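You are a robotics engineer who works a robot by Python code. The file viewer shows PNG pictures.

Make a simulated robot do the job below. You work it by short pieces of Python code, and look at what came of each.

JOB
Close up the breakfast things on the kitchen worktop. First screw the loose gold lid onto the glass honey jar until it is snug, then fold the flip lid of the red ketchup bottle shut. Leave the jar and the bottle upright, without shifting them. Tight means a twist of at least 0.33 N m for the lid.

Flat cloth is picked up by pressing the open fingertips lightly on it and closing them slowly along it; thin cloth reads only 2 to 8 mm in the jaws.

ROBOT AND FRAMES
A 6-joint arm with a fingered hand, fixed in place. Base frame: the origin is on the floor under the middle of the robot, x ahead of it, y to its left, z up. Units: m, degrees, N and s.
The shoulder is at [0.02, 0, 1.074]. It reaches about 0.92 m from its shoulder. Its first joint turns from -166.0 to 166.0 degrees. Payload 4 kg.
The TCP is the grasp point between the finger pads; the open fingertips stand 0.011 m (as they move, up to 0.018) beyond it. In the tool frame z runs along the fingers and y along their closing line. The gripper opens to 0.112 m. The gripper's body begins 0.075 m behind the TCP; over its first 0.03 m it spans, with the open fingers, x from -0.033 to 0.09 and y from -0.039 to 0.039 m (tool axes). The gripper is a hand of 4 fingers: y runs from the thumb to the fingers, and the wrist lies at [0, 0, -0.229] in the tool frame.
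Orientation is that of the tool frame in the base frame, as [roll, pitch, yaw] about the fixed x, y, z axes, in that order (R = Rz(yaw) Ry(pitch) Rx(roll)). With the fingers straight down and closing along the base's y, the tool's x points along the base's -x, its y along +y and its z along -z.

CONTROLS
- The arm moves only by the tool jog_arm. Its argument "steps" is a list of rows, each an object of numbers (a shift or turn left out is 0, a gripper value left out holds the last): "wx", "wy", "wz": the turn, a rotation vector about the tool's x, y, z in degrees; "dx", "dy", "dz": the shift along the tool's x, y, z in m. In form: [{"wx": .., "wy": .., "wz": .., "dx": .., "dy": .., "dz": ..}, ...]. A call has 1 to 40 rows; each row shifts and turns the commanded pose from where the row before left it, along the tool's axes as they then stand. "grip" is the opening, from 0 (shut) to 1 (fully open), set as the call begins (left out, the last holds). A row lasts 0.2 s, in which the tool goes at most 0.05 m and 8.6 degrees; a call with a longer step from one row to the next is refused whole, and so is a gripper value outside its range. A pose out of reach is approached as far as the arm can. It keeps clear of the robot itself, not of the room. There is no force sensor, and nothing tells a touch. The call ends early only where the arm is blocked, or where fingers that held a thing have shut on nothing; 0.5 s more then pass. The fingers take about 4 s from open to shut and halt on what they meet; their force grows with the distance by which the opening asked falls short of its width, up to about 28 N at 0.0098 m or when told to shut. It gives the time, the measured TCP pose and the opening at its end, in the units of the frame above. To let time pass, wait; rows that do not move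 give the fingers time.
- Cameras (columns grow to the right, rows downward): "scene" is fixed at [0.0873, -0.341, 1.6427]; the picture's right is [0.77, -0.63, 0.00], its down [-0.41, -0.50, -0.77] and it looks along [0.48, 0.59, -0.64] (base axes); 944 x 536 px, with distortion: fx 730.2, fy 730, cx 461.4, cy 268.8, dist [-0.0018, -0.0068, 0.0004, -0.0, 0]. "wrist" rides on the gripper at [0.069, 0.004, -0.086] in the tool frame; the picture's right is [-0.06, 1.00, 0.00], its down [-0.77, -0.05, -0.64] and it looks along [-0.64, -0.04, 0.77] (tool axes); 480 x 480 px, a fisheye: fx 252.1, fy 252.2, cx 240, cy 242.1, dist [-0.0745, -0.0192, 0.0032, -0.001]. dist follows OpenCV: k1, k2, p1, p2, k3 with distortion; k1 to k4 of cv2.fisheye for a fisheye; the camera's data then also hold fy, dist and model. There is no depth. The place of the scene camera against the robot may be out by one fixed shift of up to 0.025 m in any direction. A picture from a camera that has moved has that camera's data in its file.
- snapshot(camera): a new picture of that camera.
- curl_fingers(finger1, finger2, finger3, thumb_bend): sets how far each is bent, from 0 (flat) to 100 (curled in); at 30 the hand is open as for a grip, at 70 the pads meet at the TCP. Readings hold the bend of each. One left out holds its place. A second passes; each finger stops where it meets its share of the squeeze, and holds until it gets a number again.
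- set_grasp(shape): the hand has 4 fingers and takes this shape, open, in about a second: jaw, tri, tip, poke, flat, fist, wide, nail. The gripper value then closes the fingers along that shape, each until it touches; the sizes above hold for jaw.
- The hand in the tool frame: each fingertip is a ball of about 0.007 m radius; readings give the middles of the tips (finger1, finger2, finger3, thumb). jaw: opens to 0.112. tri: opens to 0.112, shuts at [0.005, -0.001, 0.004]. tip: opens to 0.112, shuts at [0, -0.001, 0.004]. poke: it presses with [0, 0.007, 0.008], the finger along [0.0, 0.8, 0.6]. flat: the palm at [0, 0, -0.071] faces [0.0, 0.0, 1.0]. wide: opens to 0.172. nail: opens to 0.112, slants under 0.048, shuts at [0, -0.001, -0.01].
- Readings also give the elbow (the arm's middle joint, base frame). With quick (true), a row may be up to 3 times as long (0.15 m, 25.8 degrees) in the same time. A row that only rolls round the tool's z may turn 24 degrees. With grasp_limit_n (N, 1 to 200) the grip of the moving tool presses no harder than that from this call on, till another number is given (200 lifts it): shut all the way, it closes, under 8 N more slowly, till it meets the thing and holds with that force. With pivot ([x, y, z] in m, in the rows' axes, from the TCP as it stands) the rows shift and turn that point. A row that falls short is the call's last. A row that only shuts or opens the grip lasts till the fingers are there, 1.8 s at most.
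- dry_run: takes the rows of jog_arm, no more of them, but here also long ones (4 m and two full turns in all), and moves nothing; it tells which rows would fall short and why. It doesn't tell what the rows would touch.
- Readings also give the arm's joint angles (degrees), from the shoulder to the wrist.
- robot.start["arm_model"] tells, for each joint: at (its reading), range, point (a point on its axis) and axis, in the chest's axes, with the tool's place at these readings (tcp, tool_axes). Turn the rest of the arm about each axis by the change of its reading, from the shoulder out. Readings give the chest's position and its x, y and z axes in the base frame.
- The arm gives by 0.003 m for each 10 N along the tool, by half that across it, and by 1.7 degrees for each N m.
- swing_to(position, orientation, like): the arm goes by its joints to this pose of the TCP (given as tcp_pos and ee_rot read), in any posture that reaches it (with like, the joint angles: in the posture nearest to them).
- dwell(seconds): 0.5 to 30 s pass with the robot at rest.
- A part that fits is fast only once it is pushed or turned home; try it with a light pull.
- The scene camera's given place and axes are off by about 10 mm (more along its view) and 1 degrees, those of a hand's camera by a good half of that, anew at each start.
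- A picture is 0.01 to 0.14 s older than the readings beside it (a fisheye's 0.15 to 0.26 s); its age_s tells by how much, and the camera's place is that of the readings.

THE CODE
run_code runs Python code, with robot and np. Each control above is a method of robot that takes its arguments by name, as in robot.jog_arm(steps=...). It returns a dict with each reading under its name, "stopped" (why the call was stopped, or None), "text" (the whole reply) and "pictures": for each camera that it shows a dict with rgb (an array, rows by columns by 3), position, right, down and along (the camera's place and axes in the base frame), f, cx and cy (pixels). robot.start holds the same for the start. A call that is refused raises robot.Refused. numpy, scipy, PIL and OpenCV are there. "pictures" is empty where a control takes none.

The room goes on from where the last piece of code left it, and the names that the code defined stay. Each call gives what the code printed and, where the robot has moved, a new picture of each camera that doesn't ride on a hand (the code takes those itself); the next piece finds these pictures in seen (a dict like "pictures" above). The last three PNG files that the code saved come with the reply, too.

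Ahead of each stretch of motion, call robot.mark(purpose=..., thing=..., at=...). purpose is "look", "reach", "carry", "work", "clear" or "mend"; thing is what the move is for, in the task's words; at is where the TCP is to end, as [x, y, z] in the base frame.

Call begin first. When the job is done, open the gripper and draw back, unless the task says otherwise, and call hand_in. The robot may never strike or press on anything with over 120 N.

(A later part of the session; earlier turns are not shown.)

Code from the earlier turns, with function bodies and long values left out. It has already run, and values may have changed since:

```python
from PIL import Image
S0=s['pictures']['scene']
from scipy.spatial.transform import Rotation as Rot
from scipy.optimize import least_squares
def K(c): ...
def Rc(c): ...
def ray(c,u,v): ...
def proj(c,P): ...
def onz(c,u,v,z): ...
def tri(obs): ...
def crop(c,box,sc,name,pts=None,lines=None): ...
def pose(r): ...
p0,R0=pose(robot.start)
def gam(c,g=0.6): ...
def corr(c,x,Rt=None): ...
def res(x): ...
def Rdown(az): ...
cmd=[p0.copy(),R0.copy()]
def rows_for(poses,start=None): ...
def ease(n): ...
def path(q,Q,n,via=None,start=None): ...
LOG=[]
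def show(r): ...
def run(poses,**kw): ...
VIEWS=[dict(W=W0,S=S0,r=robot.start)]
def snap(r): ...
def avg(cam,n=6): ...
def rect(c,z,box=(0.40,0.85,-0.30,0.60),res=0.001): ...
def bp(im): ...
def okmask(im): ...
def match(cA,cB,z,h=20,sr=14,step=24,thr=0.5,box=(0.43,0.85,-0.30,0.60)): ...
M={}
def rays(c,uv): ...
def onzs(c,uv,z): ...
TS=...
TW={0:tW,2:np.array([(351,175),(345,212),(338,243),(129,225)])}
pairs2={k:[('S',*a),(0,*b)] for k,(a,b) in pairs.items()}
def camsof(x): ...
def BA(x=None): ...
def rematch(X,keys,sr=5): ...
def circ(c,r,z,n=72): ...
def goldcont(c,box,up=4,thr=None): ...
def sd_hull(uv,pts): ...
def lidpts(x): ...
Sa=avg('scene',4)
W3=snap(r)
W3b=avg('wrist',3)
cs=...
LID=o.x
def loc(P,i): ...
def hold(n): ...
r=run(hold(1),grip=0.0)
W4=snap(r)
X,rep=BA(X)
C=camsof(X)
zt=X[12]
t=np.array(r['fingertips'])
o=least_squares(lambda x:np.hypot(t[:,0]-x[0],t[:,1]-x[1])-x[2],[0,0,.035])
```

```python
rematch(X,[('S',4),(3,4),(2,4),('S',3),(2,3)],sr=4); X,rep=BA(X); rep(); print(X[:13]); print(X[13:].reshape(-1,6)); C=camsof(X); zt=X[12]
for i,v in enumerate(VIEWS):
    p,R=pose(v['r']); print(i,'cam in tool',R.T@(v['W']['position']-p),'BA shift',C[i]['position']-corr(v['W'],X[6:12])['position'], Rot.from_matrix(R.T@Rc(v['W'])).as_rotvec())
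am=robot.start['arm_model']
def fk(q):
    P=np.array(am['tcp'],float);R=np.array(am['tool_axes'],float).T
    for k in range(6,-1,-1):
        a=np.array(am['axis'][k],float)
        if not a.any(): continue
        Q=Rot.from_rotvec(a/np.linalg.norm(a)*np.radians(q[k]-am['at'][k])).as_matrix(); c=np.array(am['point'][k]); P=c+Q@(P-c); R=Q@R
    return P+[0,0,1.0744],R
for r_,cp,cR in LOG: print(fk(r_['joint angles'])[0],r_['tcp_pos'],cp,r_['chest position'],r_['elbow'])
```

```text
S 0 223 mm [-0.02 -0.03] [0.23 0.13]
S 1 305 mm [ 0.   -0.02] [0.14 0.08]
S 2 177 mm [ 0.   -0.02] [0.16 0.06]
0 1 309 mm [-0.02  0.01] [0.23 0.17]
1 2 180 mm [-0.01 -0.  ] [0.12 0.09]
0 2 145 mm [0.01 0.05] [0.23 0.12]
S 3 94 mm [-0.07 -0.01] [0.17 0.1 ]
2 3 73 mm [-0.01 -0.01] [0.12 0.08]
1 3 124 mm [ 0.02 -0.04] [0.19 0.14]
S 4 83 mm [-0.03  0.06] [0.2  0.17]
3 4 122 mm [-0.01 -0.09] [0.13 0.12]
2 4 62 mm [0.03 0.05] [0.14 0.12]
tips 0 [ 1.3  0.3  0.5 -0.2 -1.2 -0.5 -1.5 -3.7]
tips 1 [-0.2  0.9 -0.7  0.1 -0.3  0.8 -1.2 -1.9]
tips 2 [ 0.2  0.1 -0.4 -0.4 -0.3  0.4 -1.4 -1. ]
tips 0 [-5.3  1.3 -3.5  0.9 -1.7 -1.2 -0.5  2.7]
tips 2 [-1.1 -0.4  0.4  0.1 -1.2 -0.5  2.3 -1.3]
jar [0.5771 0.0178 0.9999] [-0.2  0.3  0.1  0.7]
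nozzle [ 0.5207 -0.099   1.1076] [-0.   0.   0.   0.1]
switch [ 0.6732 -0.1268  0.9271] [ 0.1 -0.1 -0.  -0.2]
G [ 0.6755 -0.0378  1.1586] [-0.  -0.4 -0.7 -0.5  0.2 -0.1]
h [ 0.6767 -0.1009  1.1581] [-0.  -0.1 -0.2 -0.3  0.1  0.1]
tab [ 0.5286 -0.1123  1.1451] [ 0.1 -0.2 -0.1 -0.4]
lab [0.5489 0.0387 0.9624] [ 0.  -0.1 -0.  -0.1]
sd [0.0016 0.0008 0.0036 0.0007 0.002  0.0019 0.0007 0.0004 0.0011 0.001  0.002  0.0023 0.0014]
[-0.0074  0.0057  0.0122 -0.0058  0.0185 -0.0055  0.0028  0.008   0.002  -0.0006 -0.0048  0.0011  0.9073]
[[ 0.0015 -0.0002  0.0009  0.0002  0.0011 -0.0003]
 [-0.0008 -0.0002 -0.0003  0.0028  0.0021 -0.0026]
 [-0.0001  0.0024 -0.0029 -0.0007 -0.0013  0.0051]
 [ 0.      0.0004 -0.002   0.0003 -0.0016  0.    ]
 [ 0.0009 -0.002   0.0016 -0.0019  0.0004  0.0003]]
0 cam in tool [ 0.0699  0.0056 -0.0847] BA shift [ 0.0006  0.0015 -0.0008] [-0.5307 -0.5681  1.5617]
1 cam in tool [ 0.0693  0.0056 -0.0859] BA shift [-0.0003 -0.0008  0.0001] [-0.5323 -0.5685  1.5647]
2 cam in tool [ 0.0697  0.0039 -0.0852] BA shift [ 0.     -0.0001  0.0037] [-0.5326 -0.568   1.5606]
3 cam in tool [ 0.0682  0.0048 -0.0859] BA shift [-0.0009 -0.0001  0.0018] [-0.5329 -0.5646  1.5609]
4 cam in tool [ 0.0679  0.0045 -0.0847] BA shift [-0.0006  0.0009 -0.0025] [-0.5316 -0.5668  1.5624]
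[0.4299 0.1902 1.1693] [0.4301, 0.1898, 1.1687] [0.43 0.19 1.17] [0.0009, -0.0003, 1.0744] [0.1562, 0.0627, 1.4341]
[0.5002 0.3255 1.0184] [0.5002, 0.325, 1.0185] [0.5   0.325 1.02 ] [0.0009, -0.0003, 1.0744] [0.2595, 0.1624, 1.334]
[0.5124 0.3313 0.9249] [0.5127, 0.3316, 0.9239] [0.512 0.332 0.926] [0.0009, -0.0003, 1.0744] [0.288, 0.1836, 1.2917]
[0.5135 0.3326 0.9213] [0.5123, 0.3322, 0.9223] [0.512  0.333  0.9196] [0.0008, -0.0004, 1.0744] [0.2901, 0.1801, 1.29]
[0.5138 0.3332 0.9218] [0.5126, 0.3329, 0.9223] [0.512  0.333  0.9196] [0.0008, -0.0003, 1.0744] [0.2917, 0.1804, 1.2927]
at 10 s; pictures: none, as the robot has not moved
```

```python
import inspect
LOOSE={1,2,3}
def BA(x=None,ztp=(0.911,0.003)):
    nv=len(VIEWS); n0=13+6*nv
    xx=np.zeros(n0); xx[:len(x)]=x
    C=camsof(xx); xx=np.concatenate([xx]+[tri([(C[k],u,v) for k,u,v in ob])[0] for ob in pairs2.values()])
    MM={k:(np.array([m[0] for m in v]),np.array([m[1] for m in v])) for k,v in M.items() if len(v)>2}
    sig=np.array([np.r_[[.006]*3,[.005]*3] if i in LOOSE else np.r_[[.0006]*3,[.0015]*3] for i in range(nv)])
    def res(x,rep=False):
        C=camsof(x); r=[x[:3]/0.015,x[3:6]/0.015,x[6:9]/0.006,x[9:12]/0.009,(x[13:n0].reshape(-1,6)/sig).ravel(),[(x[12]-ztp[0])/ztp[1]]]
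        for (a,b),(ua,ub) in MM.items():
            e=(onzs(C[a],ua,x[12])-onzs(C[b],ub,x[12]))[:,:2]; r.append(e.ravel()/0.0012)
            if rep: print(a,b,len(e),'mm',(e.mean(0)*1e3).round(2),(np.median(np.abs(e),0)*1e3).round(2))
        for D,sg in((TS,1.5),(TW,2.5)):
            for i,t in D.items():
                p,R=pose(VIEWS[i]['r']); e=proj(C['S'] if D is TS else corr(VIEWS[i]['W'],x[6:12]),p+np.array(VIEWS[i]['r']['fingertips'])@R.T)-t; r.append(e.ravel()/sg)
                if rep: print('tips',i,e.ravel().round(1))
        for P,(nm,ob) in zip(x[n0:].reshape(-1,3),pairs2.items()):
            e=np.concatenate([proj(C[k],P)[0]-[u,v] for k,u,v in ob]); r.append(e/1.0)
            if rep: print(nm,P,e.round(1))
        return np.concatenate(r)
    o=least_squares(res,xx,loss='soft_l1',x_scale=0.01)
    return o.x[:n0],lambda:(res(o.x,True),print('sd',np.sqrt(np.diag(np.linalg.inv(o.jac.T@o.jac)))[:13]))
X,rep=BA(X); rep(); print(X[:13]); C=camsof(X); zt=X[12]
for i,v in enumerate(VIEWS): print(i,'BA shift',C[i]['position']-corr(v['W'],X[6:12])['position'])
# hand-picked outline points (crop px -> image px)
def up(pts,box,sc): return np.array(pts,float)/sc-.5+box[:2]
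b=np.array((155,130,315,275))
o3=up([(570,73),(450,90),(330,138),(225,240),(165,360),(125,510),(150,640),(240,765),(400,865),(560,892),(700,872),(830,820),(940,735),(998,580),(995,450),(945,285),(860,180),(720,98)],b,7)
o4=up([(550,66),(430,84),(295,142),(180,250),(110,390),(72,540),(90,650),(180,780),(300,878),(420,922),(550,938),(700,920),(830,862),(930,790),(1005,640),(1020,490),(925,250),(830,160),(700,92)],b,7)
def cyl(c,Rm,r,h): return (np.vstack([circ((0,0),r,0),circ((0,0),r,h-.0015),circ((0,0),r-.0015,h)]))@Rm.T+c
cs={'S':goldcont(dict(rgb=Sa['rgb']),(355,270,415,320)),2:goldcont(C[2],(200,115,290,200)),3:np.repeat(o3,6,0)}
o=least_squares(lambda x:np.concatenate([sd_hull(proj(C[k],lidpts(x)),v) for k,v in cs.items()]),[.51,.335,.029,.013],loss='soft_l1',x_scale=.001)
LID=o.x;print('lid before',LID,np.abs(o.fun).mean())
s4=up([(315,540),(325,595),(370,632),(440,647),(500,638),(540,615),(345,470),(410,428),(480,418),(540,432)],np.array((320,220,450,340)),7)
def lidfit(obs,x0):
    f=lambda x:cyl(x[:3],Rot.from_rotvec([x[3],x[4],0]).as_matrix(),LID[2],LID[3])
    o=least_squares(lambda x:np.concatenate([sd_hull(proj(c,f(x)),v) for c,v in obs]),x0,x_scale=.001); print(o.x[:3],np.degrees(o.x[3:]),np.abs(o.fun).mean()); return o.x,f(o.x)
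lidfit([(C[3],o3)],[.51,.33,zt,0,0])
lidfit([(C[4],o4)],[.51,.33,zt,0,0])
L4,P=lidfit([(C[4],o4),(C['S'],s4)],[.51,.33,zt,0,0])
p,R=pose(r); print('lid bottom centre in tool',R.T@(L4[:3]-p))
```

```text
S 0 223 mm [-0.02 -0.03] [0.22 0.14]
S 1 305 mm [ 0.01 -0.02] [0.15 0.09]
S 2 177 mm [ 0.   -0.02] [0.17 0.07]
0 1 309 mm [-0.02  0.01] [0.23 0.17]
1 2 180 mm [-0.02 -0.01] [0.12 0.09]
0 2 145 mm [0.01 0.04] [0.25 0.12]
S 3 94 mm [-0.06 -0.01] [0.17 0.12]
2 3 73 mm [-0.   -0.01] [0.12 0.08]
1 3 124 mm [ 0.02 -0.05] [0.19 0.13]
S 4 83 mm [-0.04  0.05] [0.19 0.14]
3 4 122 mm [-0.02 -0.1 ] [0.14 0.12]
2 4 62 mm [0.02 0.04] [0.14 0.12]
tips 0 [ 1.4  0.6  0.6  0.1 -1.1 -0.3 -0.9 -3.3]
tips 1 [-0.2  1.2 -0.7  0.3 -0.3  1.  -1.  -1.6]
tips 2 [ 0.1  0.5 -0.5 -0.1 -0.4  0.8 -1.3 -0.7]
tips 0 [-4.7  1.5 -3.   1.2 -1.2 -0.9 -0.9  3.3]
tips 2 [-0.5 -0.2  1.   0.4 -0.7 -0.1  2.  -0.7]
jar [0.5756 0.0177 1.0017] [-0.2  0.3  0.1  0.7]
nozzle [ 0.5193 -0.0986  1.1089] [-0.   0.1  0.   0.1]
switch [ 0.6711 -0.1262  0.9292] [ 0.1 -0.1 -0.  -0.2]
G [ 0.6735 -0.0378  1.1596] [-0.  -0.5 -0.7 -0.5  0.2 -0.2]
h [ 0.6746 -0.1007  1.1591] [-0.  -0.1 -0.2 -0.3  0.1  0.1]
tab [ 0.5272 -0.1118  1.1461] [ 0.1 -0.2 -0.1 -0.4]
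lab [0.5475 0.0385 0.9643] [ 0.  -0.1 -0.  -0.1]
sd [0.0017 0.0008 0.0027 0.0007 0.002  0.0019 0.0007 0.0005 0.0012 0.0014 0.0021 0.0024 0.0012]
[-0.0081  0.0059  0.0143 -0.0052  0.019  -0.0045  0.0027  0.0077  0.0025 -0.0013 -0.0049  0.0023  0.9096]
0 BA shift [ 0.0004  0.0013 -0.0001]
1 BA shift [-0.0007 -0.0015  0.0016]
2 BA shift [-0.0005 -0.0011  0.0059]
3 BA shift [-0.0015 -0.0011  0.0043]
4 BA shift [-0.0012 -0.0002  0.    ]
lid before [0.511  0.3308 0.0286 0.0139] 0.46313193965626415
[0.5104 0.331  0.91  ] [ 0.7452 -0.4278] 0.43122079152006165
[0.5087 0.3317 0.9108] [ 0.3884 -0.3019] 0.3143194063490161
[0.5088 0.3316 0.9108] [-0.7645 -0.4357] 0.38209851655443106
lid bottom centre in tool [ 0.004  -0.0007  0.0115]
at 10 s; pictures: none, as the robot has not moved
```

```python
Sc=dict(C['S']); Sc['rgb']=S0['rgb']
def ony(c,u,v,y):
    d=ray(c,u,v); return c['position']+d*(y-c['position'][1])/d[1]
crop(gam(Sc),(230,80,460,230),5,'a.png')
for uv in((245,168),(259,150),(257,181),(273,160),(283,196),(296,175)):
    print(uv,[R0.T@(ony(Sc,*uv,y)-p0) for y in(0.032,0.058)])
print('handle',tri([(C['S'],699,329),(C[0],195,302)]),tri([(C['S'],683,385),(C[0],199,271)]))
J=np.array([0.5756,0.0177]); LC=np.array([0.0048,-0.001,0.0115])
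def lidpose(xy,zb,az):
    R=Rdown(az); return np.array([xy[0],xy[1],zb])-R@LC,R
Sc['rgb']=Sa['rgb']
crop(gam(Sc),(480,150,820,536),3,'b.png',lines=[proj(Sc,circ(J,.092,1.10,200))])
crop(gam(C[0]),(120,170,320,380),5,'c.png',lines=[proj(C[0],circ(J,.092,1.10,200))])
print(robot.dry_run(steps=rows_for([lidpose(J,1.04,252),lidpose(J,0.995,252)]+[lidpose(J,0.995,a) for a in range(232,-89,-20)]))['text'])
```

```text
(245, 168) [array([ 0.0985, -0.0075, -0.1222]), array([ 0.0884,  0.0185, -0.1053])]
(259, 150) [array([ 0.0879, -0.0075, -0.1305]), array([ 0.077 ,  0.0185, -0.1141])]
(257, 181) [array([ 0.0928, -0.0075, -0.1107]), array([ 0.0822,  0.0185, -0.0929])]
(273, 160) [array([ 0.0803, -0.0075, -0.1207]), array([ 0.0688,  0.0185, -0.1036])]
(283, 196) [array([ 0.0778, -0.0075, -0.0932]), array([ 0.0662,  0.0184, -0.0742])]
(296, 175) [array([ 0.0668, -0.0075, -0.1045]), array([ 0.0544,  0.0185, -0.0863])]
handle (array([ 0.6561, -0.0678,  1.066 ]), [array([-0. ,  0.1]), array([0., 0.])]) (array([ 0.6565, -0.07  ,  0.9773]), [array([ 0.7, -1.4]), array([-0.2, -0.8])])
would fall short: row 19 (row 19: joint 6 at its end (1 is at the shoulder); short by 0.002 m and 7.0 degrees; no clear posture reaches the last pose from here; it does with the tool turned by [-15.0, -1.0, 0.0] degrees about the base axes)
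fingertips at the last pose, as now bent (base frame): [[0.546, 0.002, 1.002], [0.542, 0.021, 1.002], [0.552, 0.04, 1.002], [0.608, 0.023, 1.003]]
at 10 s; pictures: scene, a.png, b.png, c.png
```

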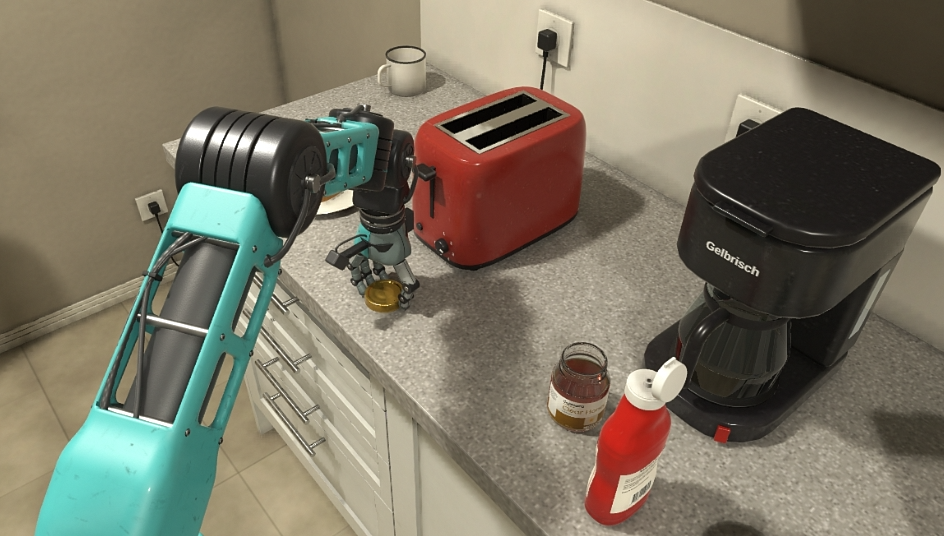

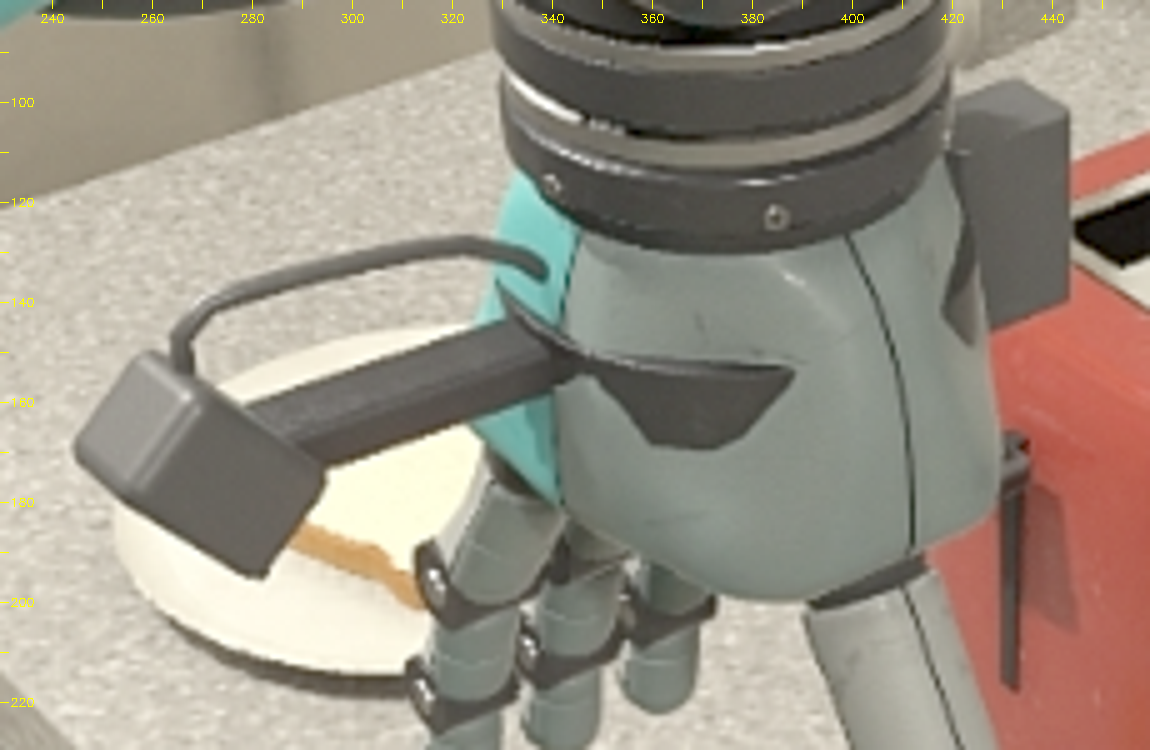

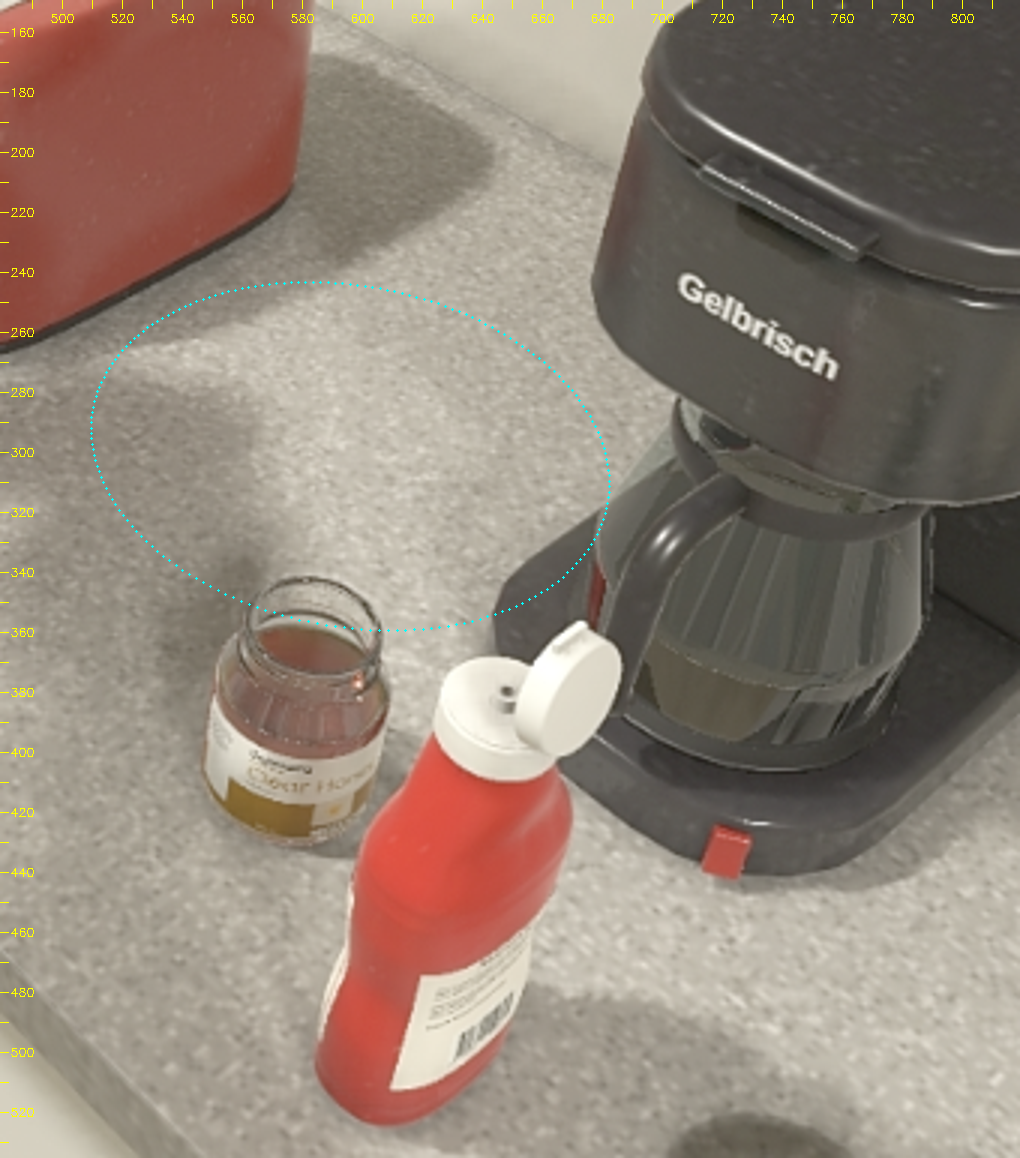

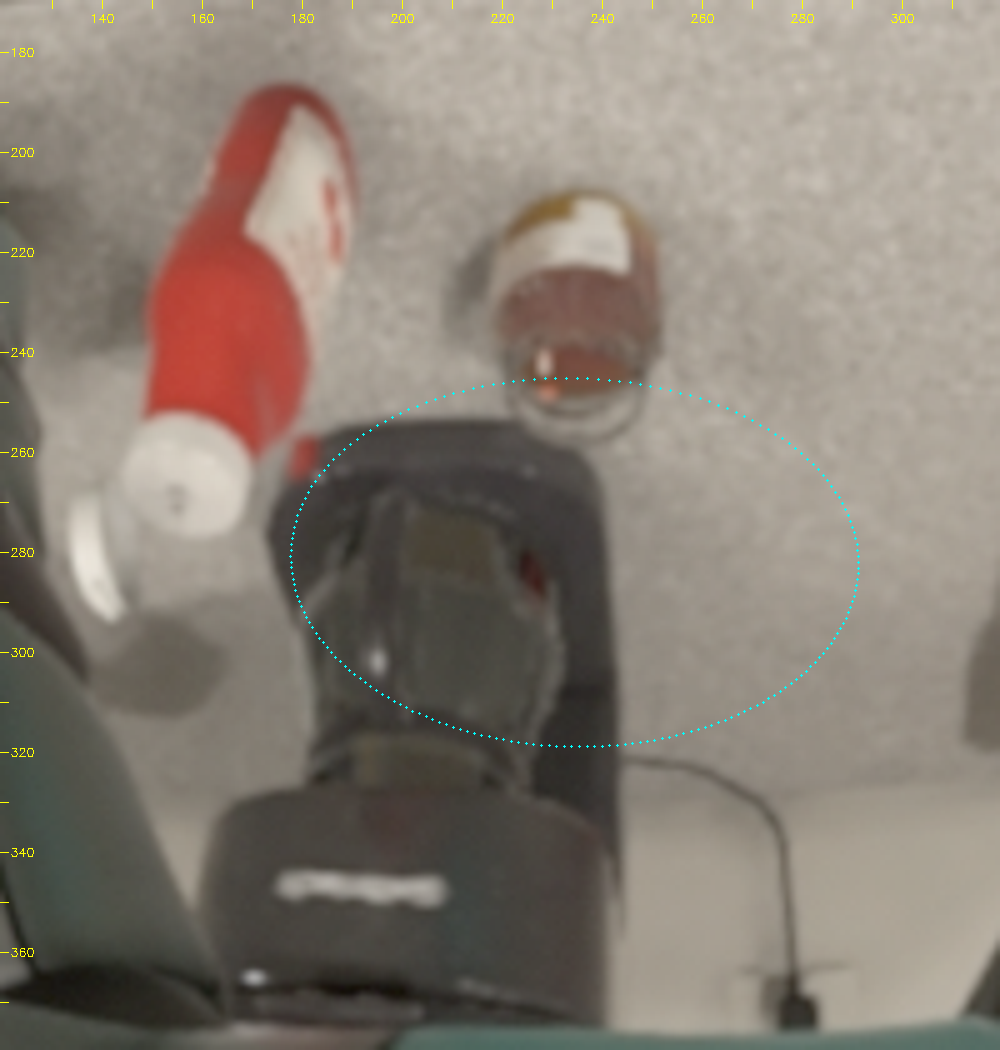

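```python
import time
robot.mark(purpose='carry',thing='gold lid',at=list(map(float,lidpose(J,0.997,252)[0])))
q,Q=lidpose((0.574,0.066),1.033,252)
r=run(path(q,Q,15,via=[0.518,0.32,1.07])+hold(1))
time.sleep(0.3)
W5=snap(r); VIEWS[5]['W']=avg('wrist',4); VIEWS[5]['S']=avg('scene',3)
crop(VIEWS[5]['W'],(0,0,480,480),2,'a.png')
crop(VIEWS[5]['S'],(490,260,640,440),6,'b.png')
```

```text
Traceback (most recent call last):
  File "code15", line 5, in <module>
    r=run(path(q,Q,15,via=[0.518,0.32,1.07])+hold(1))
  File "code4", line 49, in run
    r=robot.jog_arm(steps=rows_for(poses),**kw); cmd[0],cmd[1]=poses[-1][0].copy(),poses[-1][1].copy(); LOG.append((r,cmd[0].copy(),cmd[1].copy())); show(r); return r
Refused: row 16 steps farther than a row can; nothing moved
at 10 s; pictures: scene
```

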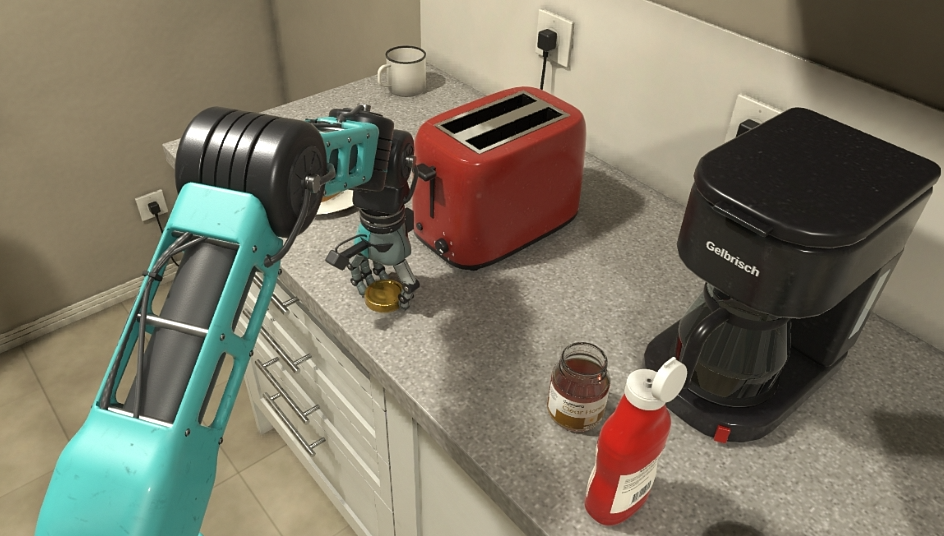

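```python
def tail(P,n=1): return P+[P[-1]]*n
r=run(tail(path(q,Q,15,via=[0.518,0.32,1.07])))
time.sleep(0.3)
W5=snap(r); VIEWS[5]['W']=avg('wrist',4); VIEWS[5]['S']=avg('scene',3)
crop(VIEWS[5]['W'],(0,0,480,480),2,'a.png')
crop(VIEWS[5]['S'],(490,260,640,440),6,'b.png')
```

```text
t 13.5 stopped None tcp [0.5753 0.0705 1.0435] err mm [ 0.8 -0.4 -1. ] rot err(tool) [-0.   0.1  0.2] width 0.0464 
  joints [-7.2, 37.9, 0.0, 75.4, -0.2, 66.8, -154.4] bend [54.0, 53.0, 60.0, 50.0] 
  tips [[0.0187, 0.0298, 0.0044], [0.0004, 0.0309, 0.0038], [-0.0192, 0.021, 0.0043], [0.0003, -0.0353, 0.0031]]
at 14 s; pictures: scene, a.png, b.png
```

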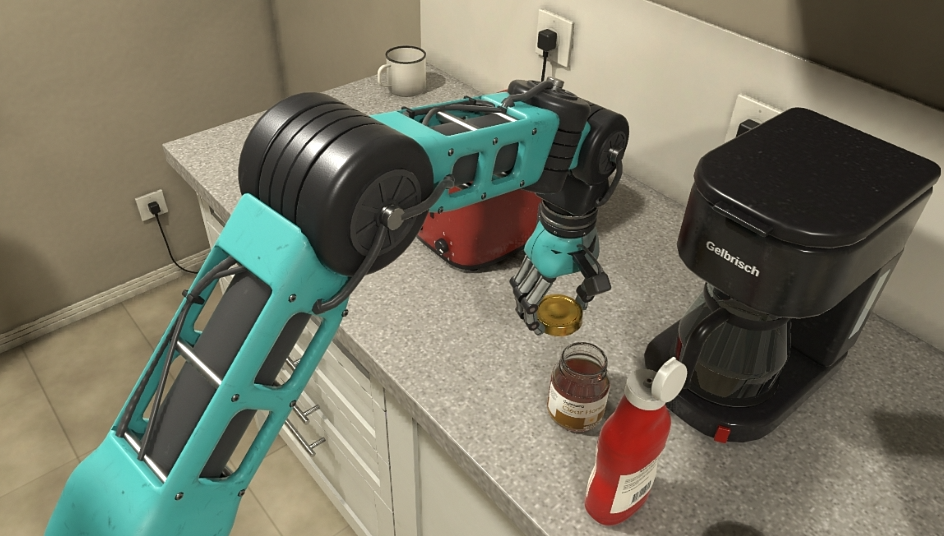

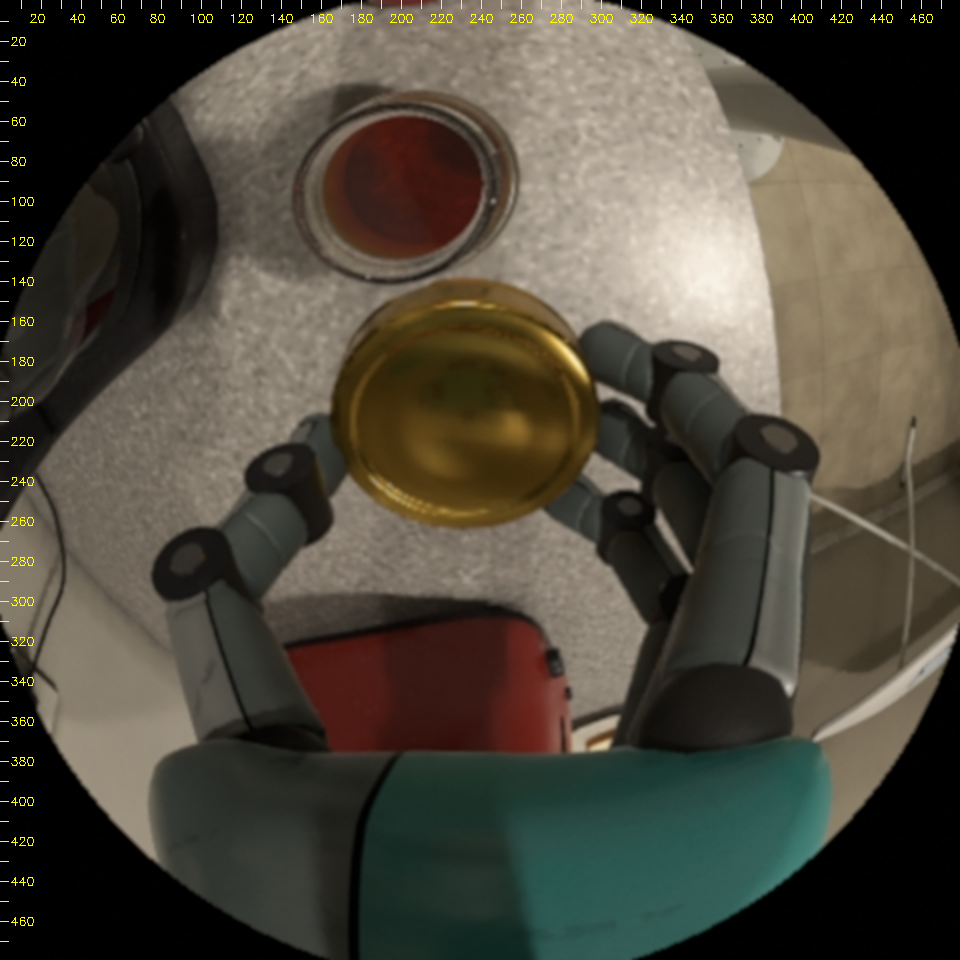

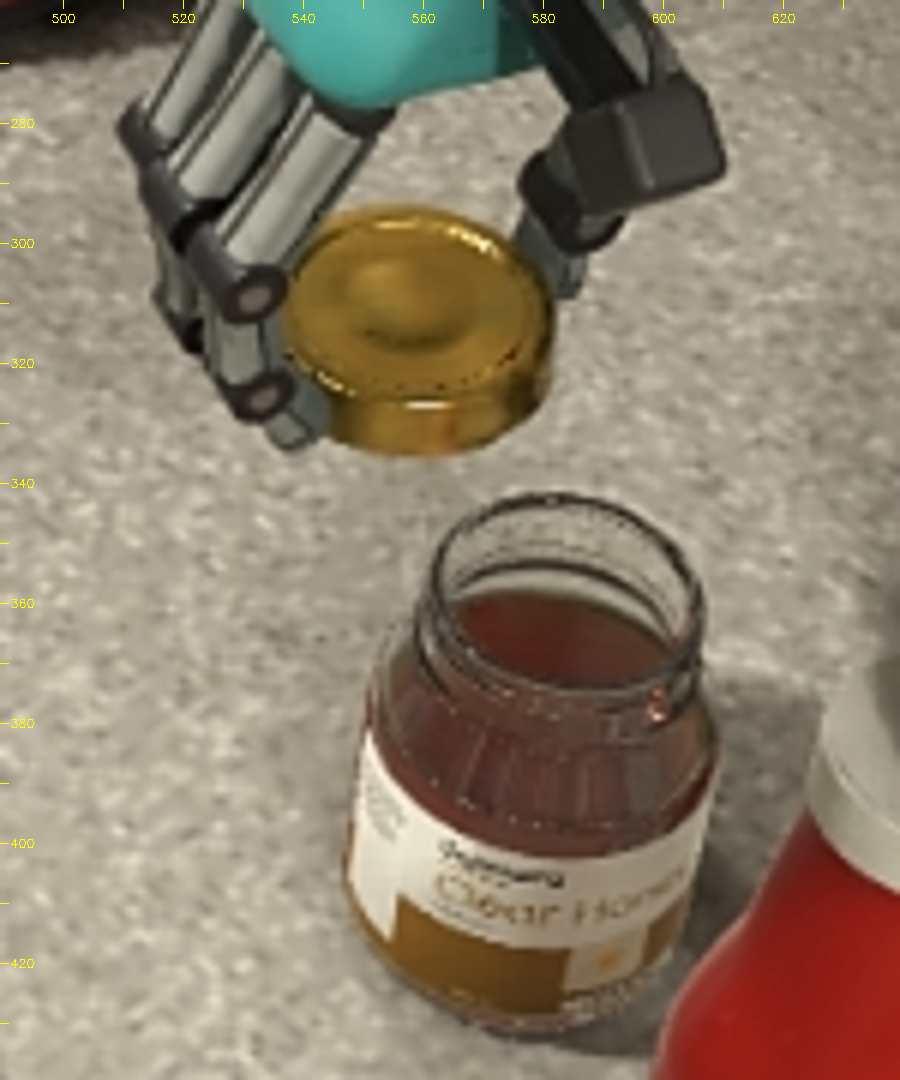

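```python
X=np.r_[X,np.zeros(6)]
rematch(X,[('S',5),(0,5),(1,5)],sr=7); X,rep=BA(X); rematch(X,[('S',5),(0,5),(1,5)],sr=4); X,rep=BA(X); rep(); print(X[:13]); C=camsof(X); zt=X[12]
for i,v in enumerate(VIEWS): print(i,'BA shift',C[i]['position']-corr(v['W'],X[6:12])['position'],np.degrees(X[16+6*i:19+6*i]))
crop(gam(C[5],.8),(135,35,275,155),8,'a.png',lines=[proj(C[5],circ(J,.0262,1.0017))])
crop(gam(C[5],.7),(155,130,315,275),7,'b.png',pts=o4)
crop(VIEWS[5]['S'],(525,285,615,385),11,'c.png')
```

```text
S 0 223 mm [-0.03 -0.04] [0.22 0.14]
S 1 305 mm [ 0.   -0.02] [0.15 0.09]
S 2 177 mm [ 0.   -0.02] [0.17 0.07]
0 1 309 mm [-0.01  0.03] [0.23 0.18]
1 2 180 mm [-0.01 -0.01] [0.12 0.09]
0 2 145 mm [0.02 0.05] [0.25 0.13]
S 3 94 mm [-0.07 -0.01] [0.17 0.12]
2 3 73 mm [-0.   -0.01] [0.11 0.08]
1 3 124 mm [ 0.02 -0.05] [0.19 0.14]
S 4 83 mm [-0.04  0.06] [0.19 0.14]
3 4 122 mm [-0.02 -0.1 ] [0.15 0.12]
2 4 62 mm [0.02 0.03] [0.15 0.11]
S 5 73 mm [-0.05  0.01] [0.23 0.07]
0 5 86 mm [-0.06 -0.04] [0.45 0.19]
1 5 90 mm [0.   0.03] [0.27 0.14]
tips 0 [ 1.2  0.6  0.4  0.  -1.2 -0.3 -1.2 -3.4]
tips 1 [-0.4  1.2 -0.9  0.3 -0.4  1.  -1.2 -1.6]
tips 2 [-0.   0.5 -0.6 -0.  -0.5  0.8 -1.5 -0.6]
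tips 0 [-4.9  1.3 -3.2  1.1 -1.4 -0.9 -1.7  3.3]
tips 2 [-0.7 -0.4  0.7  0.3 -1.1 -0.1  1.1 -0.8]
jar [0.5761 0.0178 1.0014] [-0.2  0.3  0.1  0.7]
nozzle [ 0.5198 -0.0986  1.1086] [-0.   0.1  0.   0.1]
switch [ 0.6719 -0.1263  0.9286] [ 0.1 -0.1 -0.  -0.2]
G [ 0.6741 -0.0378  1.1594] [-0.  -0.4 -0.6 -0.5  0.2 -0.1]
h [ 0.6752 -0.1007  1.1589] [-0.  -0.1 -0.2 -0.3  0.1  0.1]
tab [ 0.5276 -0.1119  1.1459] [ 0.1 -0.2 -0.1 -0.4]
lab [0.548  0.0386 0.9639] [ 0.  -0.  -0.  -0.1]
sd [0.0016 0.0007 0.0022 0.0006 0.0019 0.0018 0.0006 0.0004 0.001  0.0011 0.002  0.0022 0.0008]
[-0.0079  0.006   0.014  -0.005   0.019  -0.0048  0.0029  0.0076  0.0029 -0.0021 -0.0037  0.0021  0.9091]
0 BA shift [0.0003 0.001  0.    ] [ 0.0672  0.0233 -0.0061]
1 BA shift [-0.0006 -0.0016  0.0017] [ 0.24    0.0604 -0.1425]
2 BA shift [-0.0003 -0.0011  0.006 ] [ 0.0493 -0.1645  0.2975]
3 BA shift [-0.0013 -0.0011  0.0043] [ 0.1098 -0.194   0.0004]
4 BA shift [-0.001  -0.0002 -0.    ] [-0.0306 -0.074   0.0157]
5 BA shift [-0.0002  0.0001 -0.    ] [-0.0555  0.3237 -0.0081]
at 14 s; pictures: a.png, b.png, c.png
```

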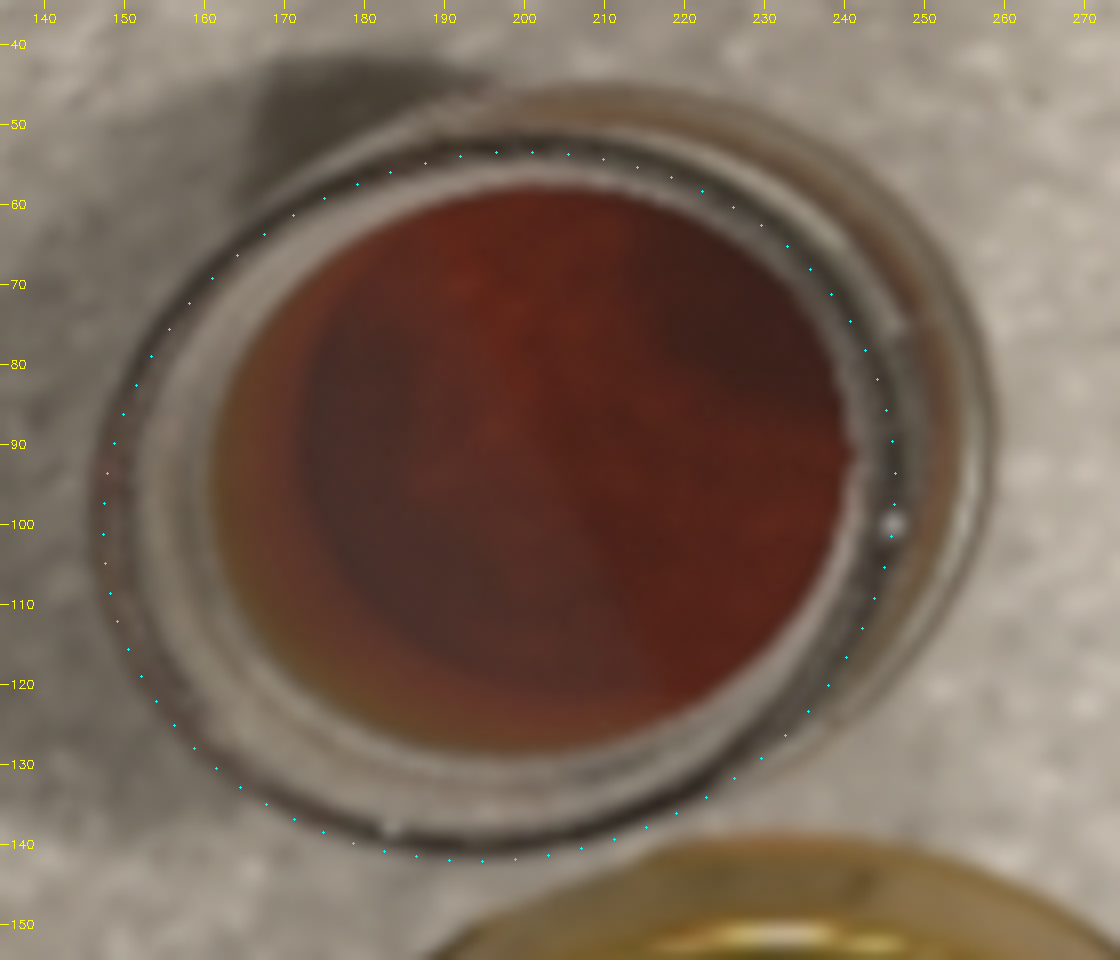

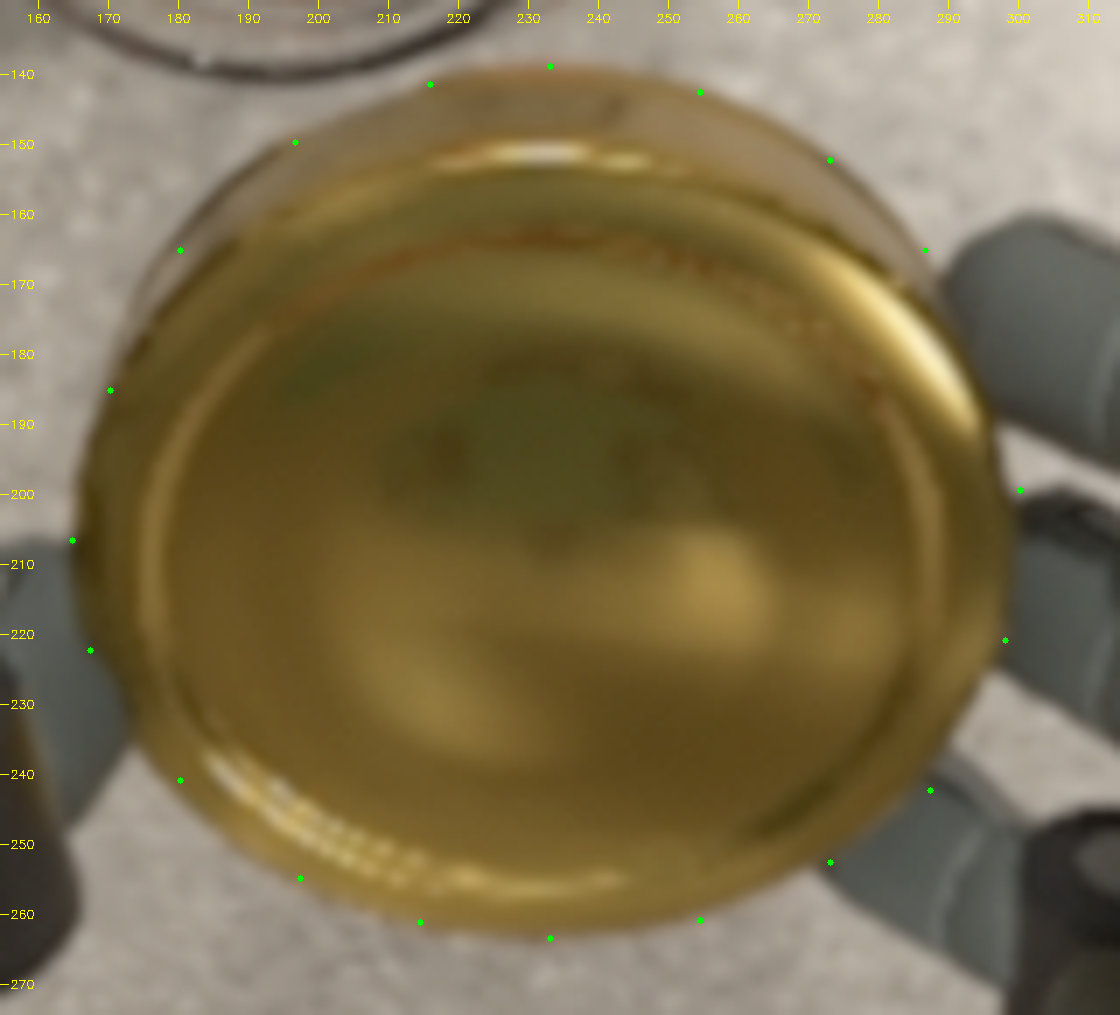

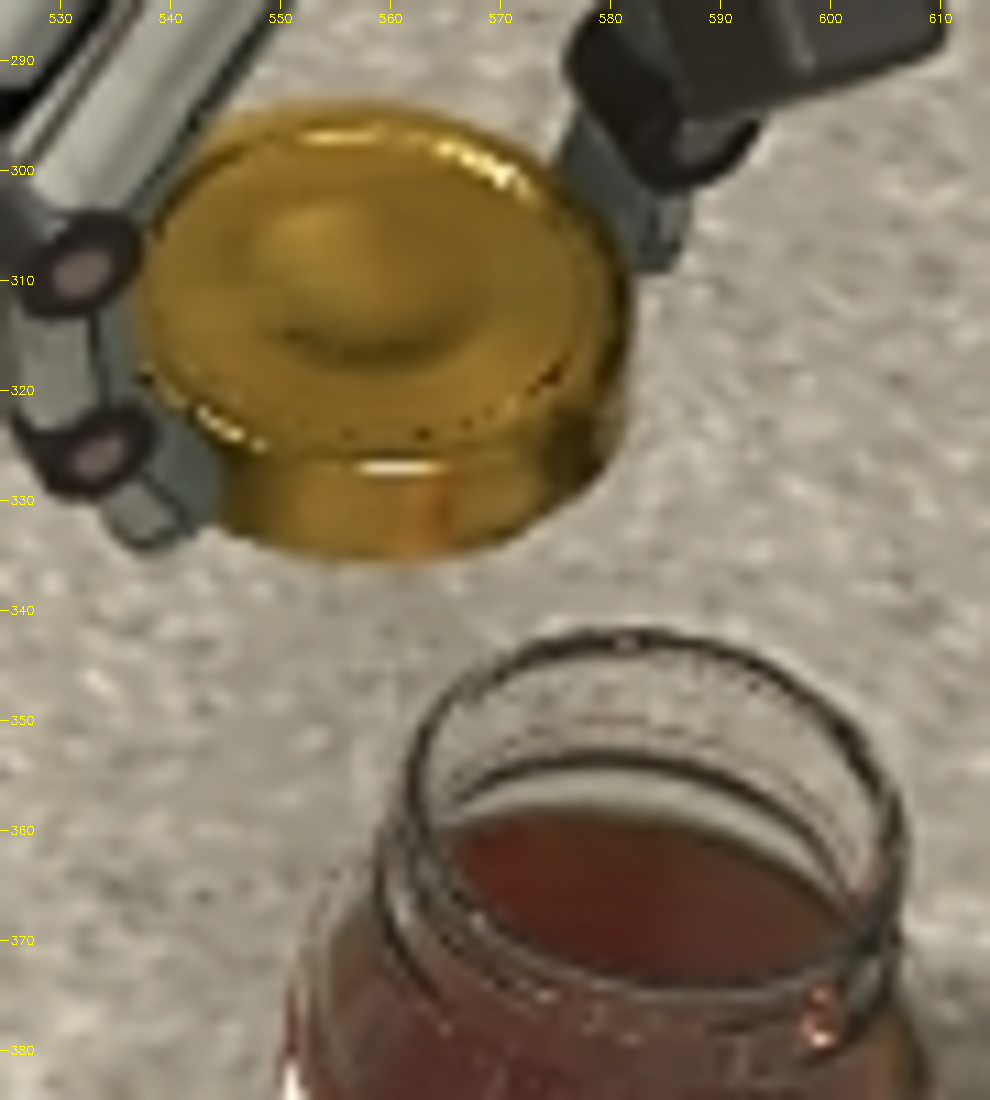

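```python
s5=up([(350,101),(440,112),(520,145),(600,215),(634,300),(625,400),(600,475),(520,535),(400,563),(300,555),(230,530),(230,122),(135,290)],np.array((525,285,615,385)),11)
L5,P=lidfit([(C[5],o4+[-0.2,-0.2]),(C['S'],s5)],[.574,.066,1.03,0,0])
p,R=pose(r); print('lid in tool',R.T@(L5[:3]-p),'rel cmd',cmd[1].T@(L5[:3]-cmd[0]))
t=np.array(r['fingertips']);o=least_squares(lambda x:np.hypot(t[:,0]-x[0],t[:,1]-x[1])-x[2],[0,0,.035]);print(o.x,o.fun)
# rim centre line
jw=up([(500,147),(380,172),(270,225),(185,305),(125,420),(110,530),(135,660),(210,755),(300,810),(390,835),(480,846),(600,832),(700,788),(790,712),(860,620),(893,523),(888,410),(840,295),(750,205),(630,157)],np.array((135,35,275,155)),8)
js=up([(628,640),(530,660),(450,712),(417,785),(445,880),(530,955),(680,990),(790,975),(860,925),(893,840),(860,735),(780,675),(700,645)],np.array((525,285,615,385)),11)
o=least_squares(lambda x:np.concatenate([sd_hull(proj(c,circ(x,x[3],x[2],144)),v) for c,v in((C[5],jw),(C['S'],js))]),[.575,.017,1.0,.026],x_scale=.001);JF=o.x;print('jar',JF,np.abs(o.fun).mean())
print('delta',JF[:3]-L5[:3])
```

```text
[0.5744 0.0665 1.0325] [1.5862 0.0642] 0.6595193529730806
lid in tool [ 0.0041 -0.0004  0.0111] rel cmd [ 0.0042 -0.0012  0.012 ]
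[ 0.0061 -0.002   0.0339] [ 0.0003 -0.0005  0.0003 -0.0001]
jar [0.5748 0.017  1.0037 0.0256] 0.32749752365494644
delta [ 0.0004 -0.0495 -0.0287]
at 14 s; pictures: none, as the robot has not moved
```

```python
LC=np.array([0.0044,-0.0012,0.012]); J=np.array([0.5748,0.017])
q,Q=lidpose(J,1.0075,252)
r=run(tail(path(q,Q,6,via=q+[0,0,0.025])))
W6=snap(r); VIEWS[6]['W']=avg('wrist',3); VIEWS[6]['S']=avg('scene',3)
X=np.r_[X,np.zeros(6)]; rematch(X,[('S',6),(5,6)],sr=6); X,rep=BA(X); C=camsof(X)
print(len(M[('S',6)]),len(M[(5,6)]))
Lcam=Rc(C[5]).T@(L5[:3]-C[5]['position']); L6=C[6]['position']+Rc(C[6])@Lcam; print('lid now',L6)
crop(VIEWS[6]['W'],(0,0,480,480),2,'a.png')
crop(VIEWS[6]['S'],(520,290,700,440),6,'b.png',lines=[proj(C['S'],cyl(np.r_[J,L6[2]],np.eye(3),LID[2],LID[3]))])
```

```text
t 15.1 stopped None tcp [0.5751 0.0215 1.0201] err mm [ 0.1 -0.1  0.6] rot err(tool) [-0.   0.1  0.2] width 0.0464 
  joints [-2.2, 38.4, 0.0, 79.1, 0.0, 62.5, -159.5] bend [54.0, 53.0, 60.0, 50.0] 
  tips [[0.0187, 0.0298, 0.0044], [0.0004, 0.0309, 0.0038], [-0.0192, 0.021, 0.0043], [0.0003, -0.0353, 0.0031]]
69 64
lid now [0.5742 0.0172 1.0101]
at 15 s; pictures: scene, a.png, b.png
```

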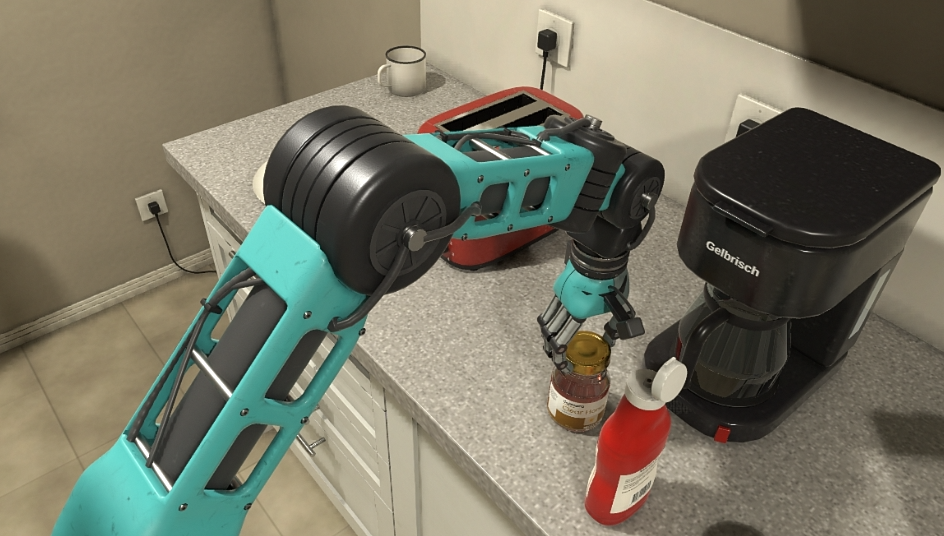

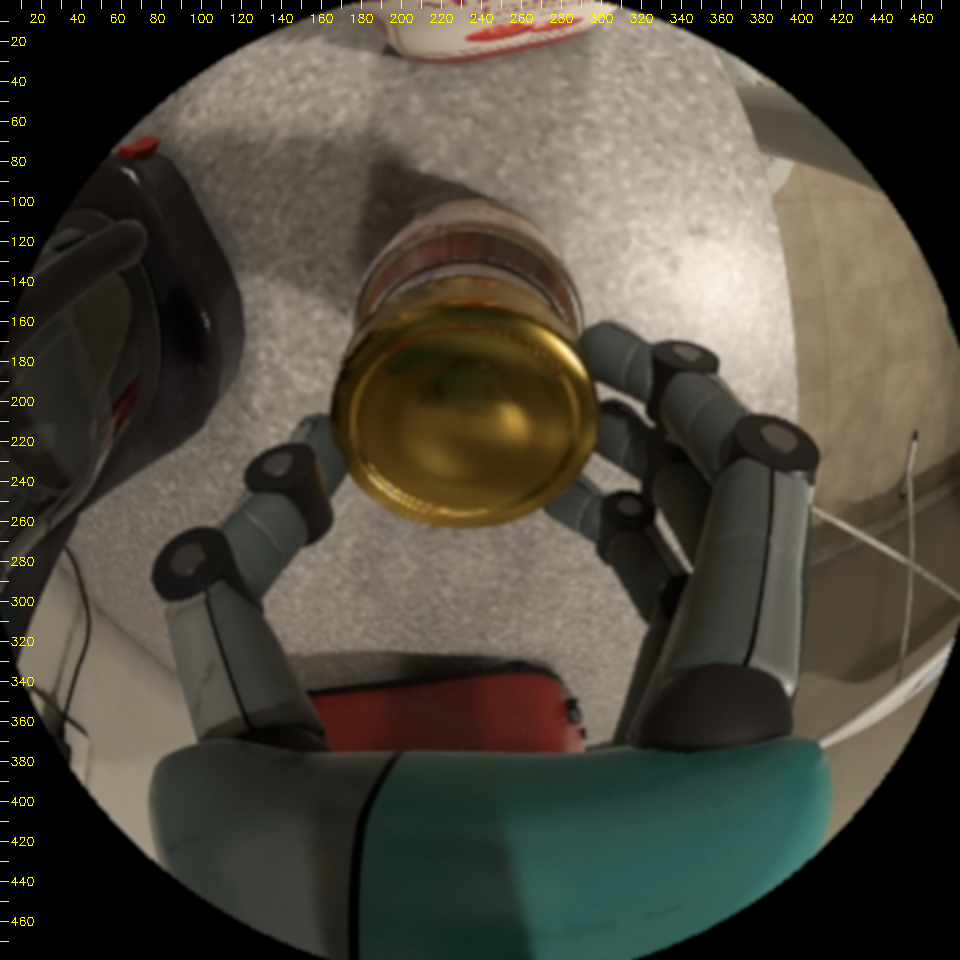

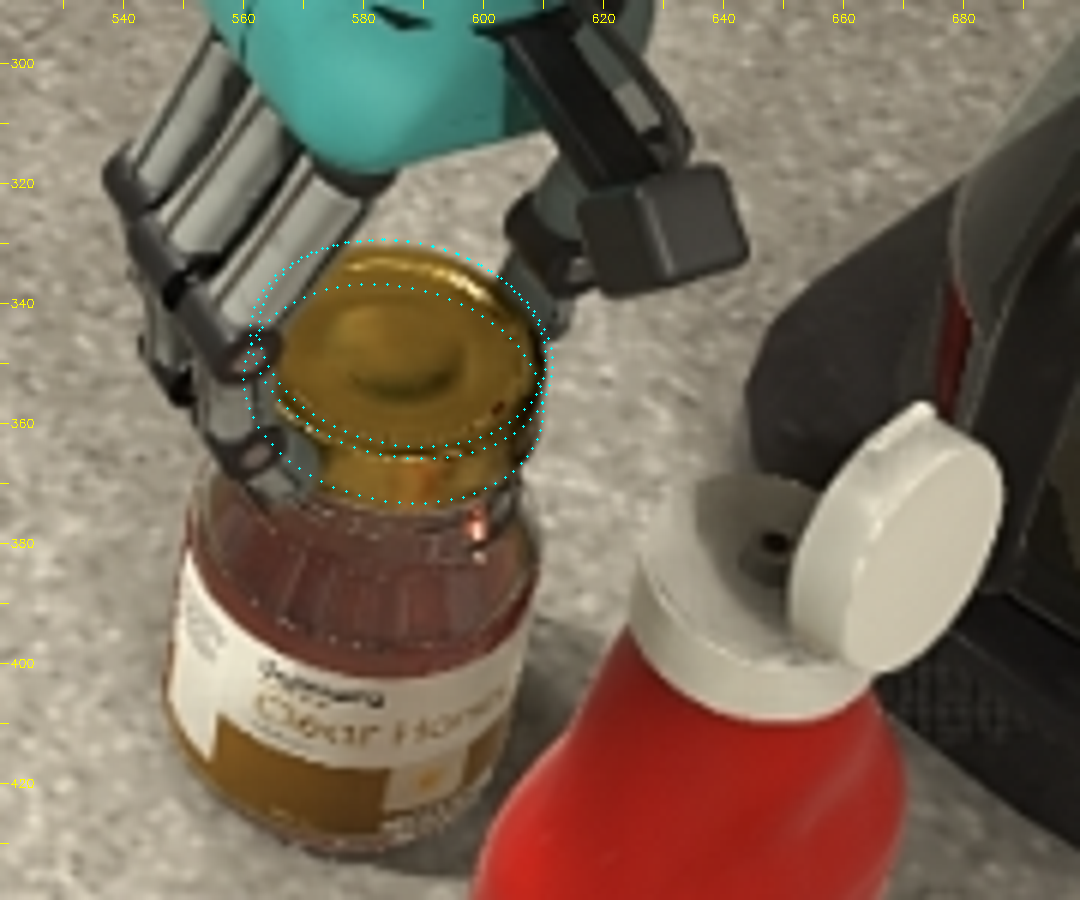

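```python
J=np.array([0.5752,0.0170])
def status(r,name='a',n=3):
    p,R=pose(r); pf,Rf=fk(r['joint angles'])
    W=avg('wrist',n);S=avg('scene',n)
    pc=W['position']-Rc(W)@RCT.T@PCT
    print('  z err mm: tcp %.1f fk %.1f cam %.1f'%tuple(1e3*(np.array([p[2],pf[2],pc[2]])-cmd[0][2])),' yaw err: ee %.2f fk %.2f cam %.2f'%tuple(np.degrees(Rot.from_matrix(cmd[1].T@Q).as_rotvec())[2] for Q in(R,Rf,Rc(W)@RCT.T)))
    crop(gam(W,.8),(130,80,350,290),4,'w_.png'); crop(gam(S,.8),(530,320,635,440),7,'s_.png')
    a=np.hstack([np.array(Image.open('w_.png')),np.array(Image.open('s_.png'))]); import os; os.remove('w_.png'); os.remove('s_.png')
    Image.fromarray(a).save(name+'.png'); ST.append(dict(W=W,S=S,r=r,cmd=(cmd[0].copy(),cmd[1].copy())))
ST=[]
PCT=np.mean([pose(v['r'])[1].T@(v['W']['position']-pose(v['r'])[0]) for v in VIEWS],0)
RCT=Rot.from_matrix([pose(v['r'])[1].T@Rc(v['W']) for v in VIEWS]).mean().as_matrix()
r=run(tail(path(*lidpose(J,0.995,252),5)))
status(r)
```

```text
t 16.4 stopped None tcp [0.5748 0.0204 1.0089] err mm [-0.6 -1.2  1.9] rot err(tool) [-0.3 -0.1  0.3] width 0.0464 
  joints [-2.1, 39.3, 0.0, 79.6, -0.2, 61.4, -159.4] bend [54.0, 53.0, 60.0, 50.0] 
  tips [[0.0187, 0.0298, 0.0044], [0.0004, 0.0309, 0.0038], [-0.0192, 0.021, 0.0043], [0.0003, -0.0353, 0.0031]]
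  z err mm: tcp 1.9 fk 2.6 cam 2.5  yaw err: ee 0.30 fk 0.33 cam 0.17
at 16 s; pictures: scene, a.png
```

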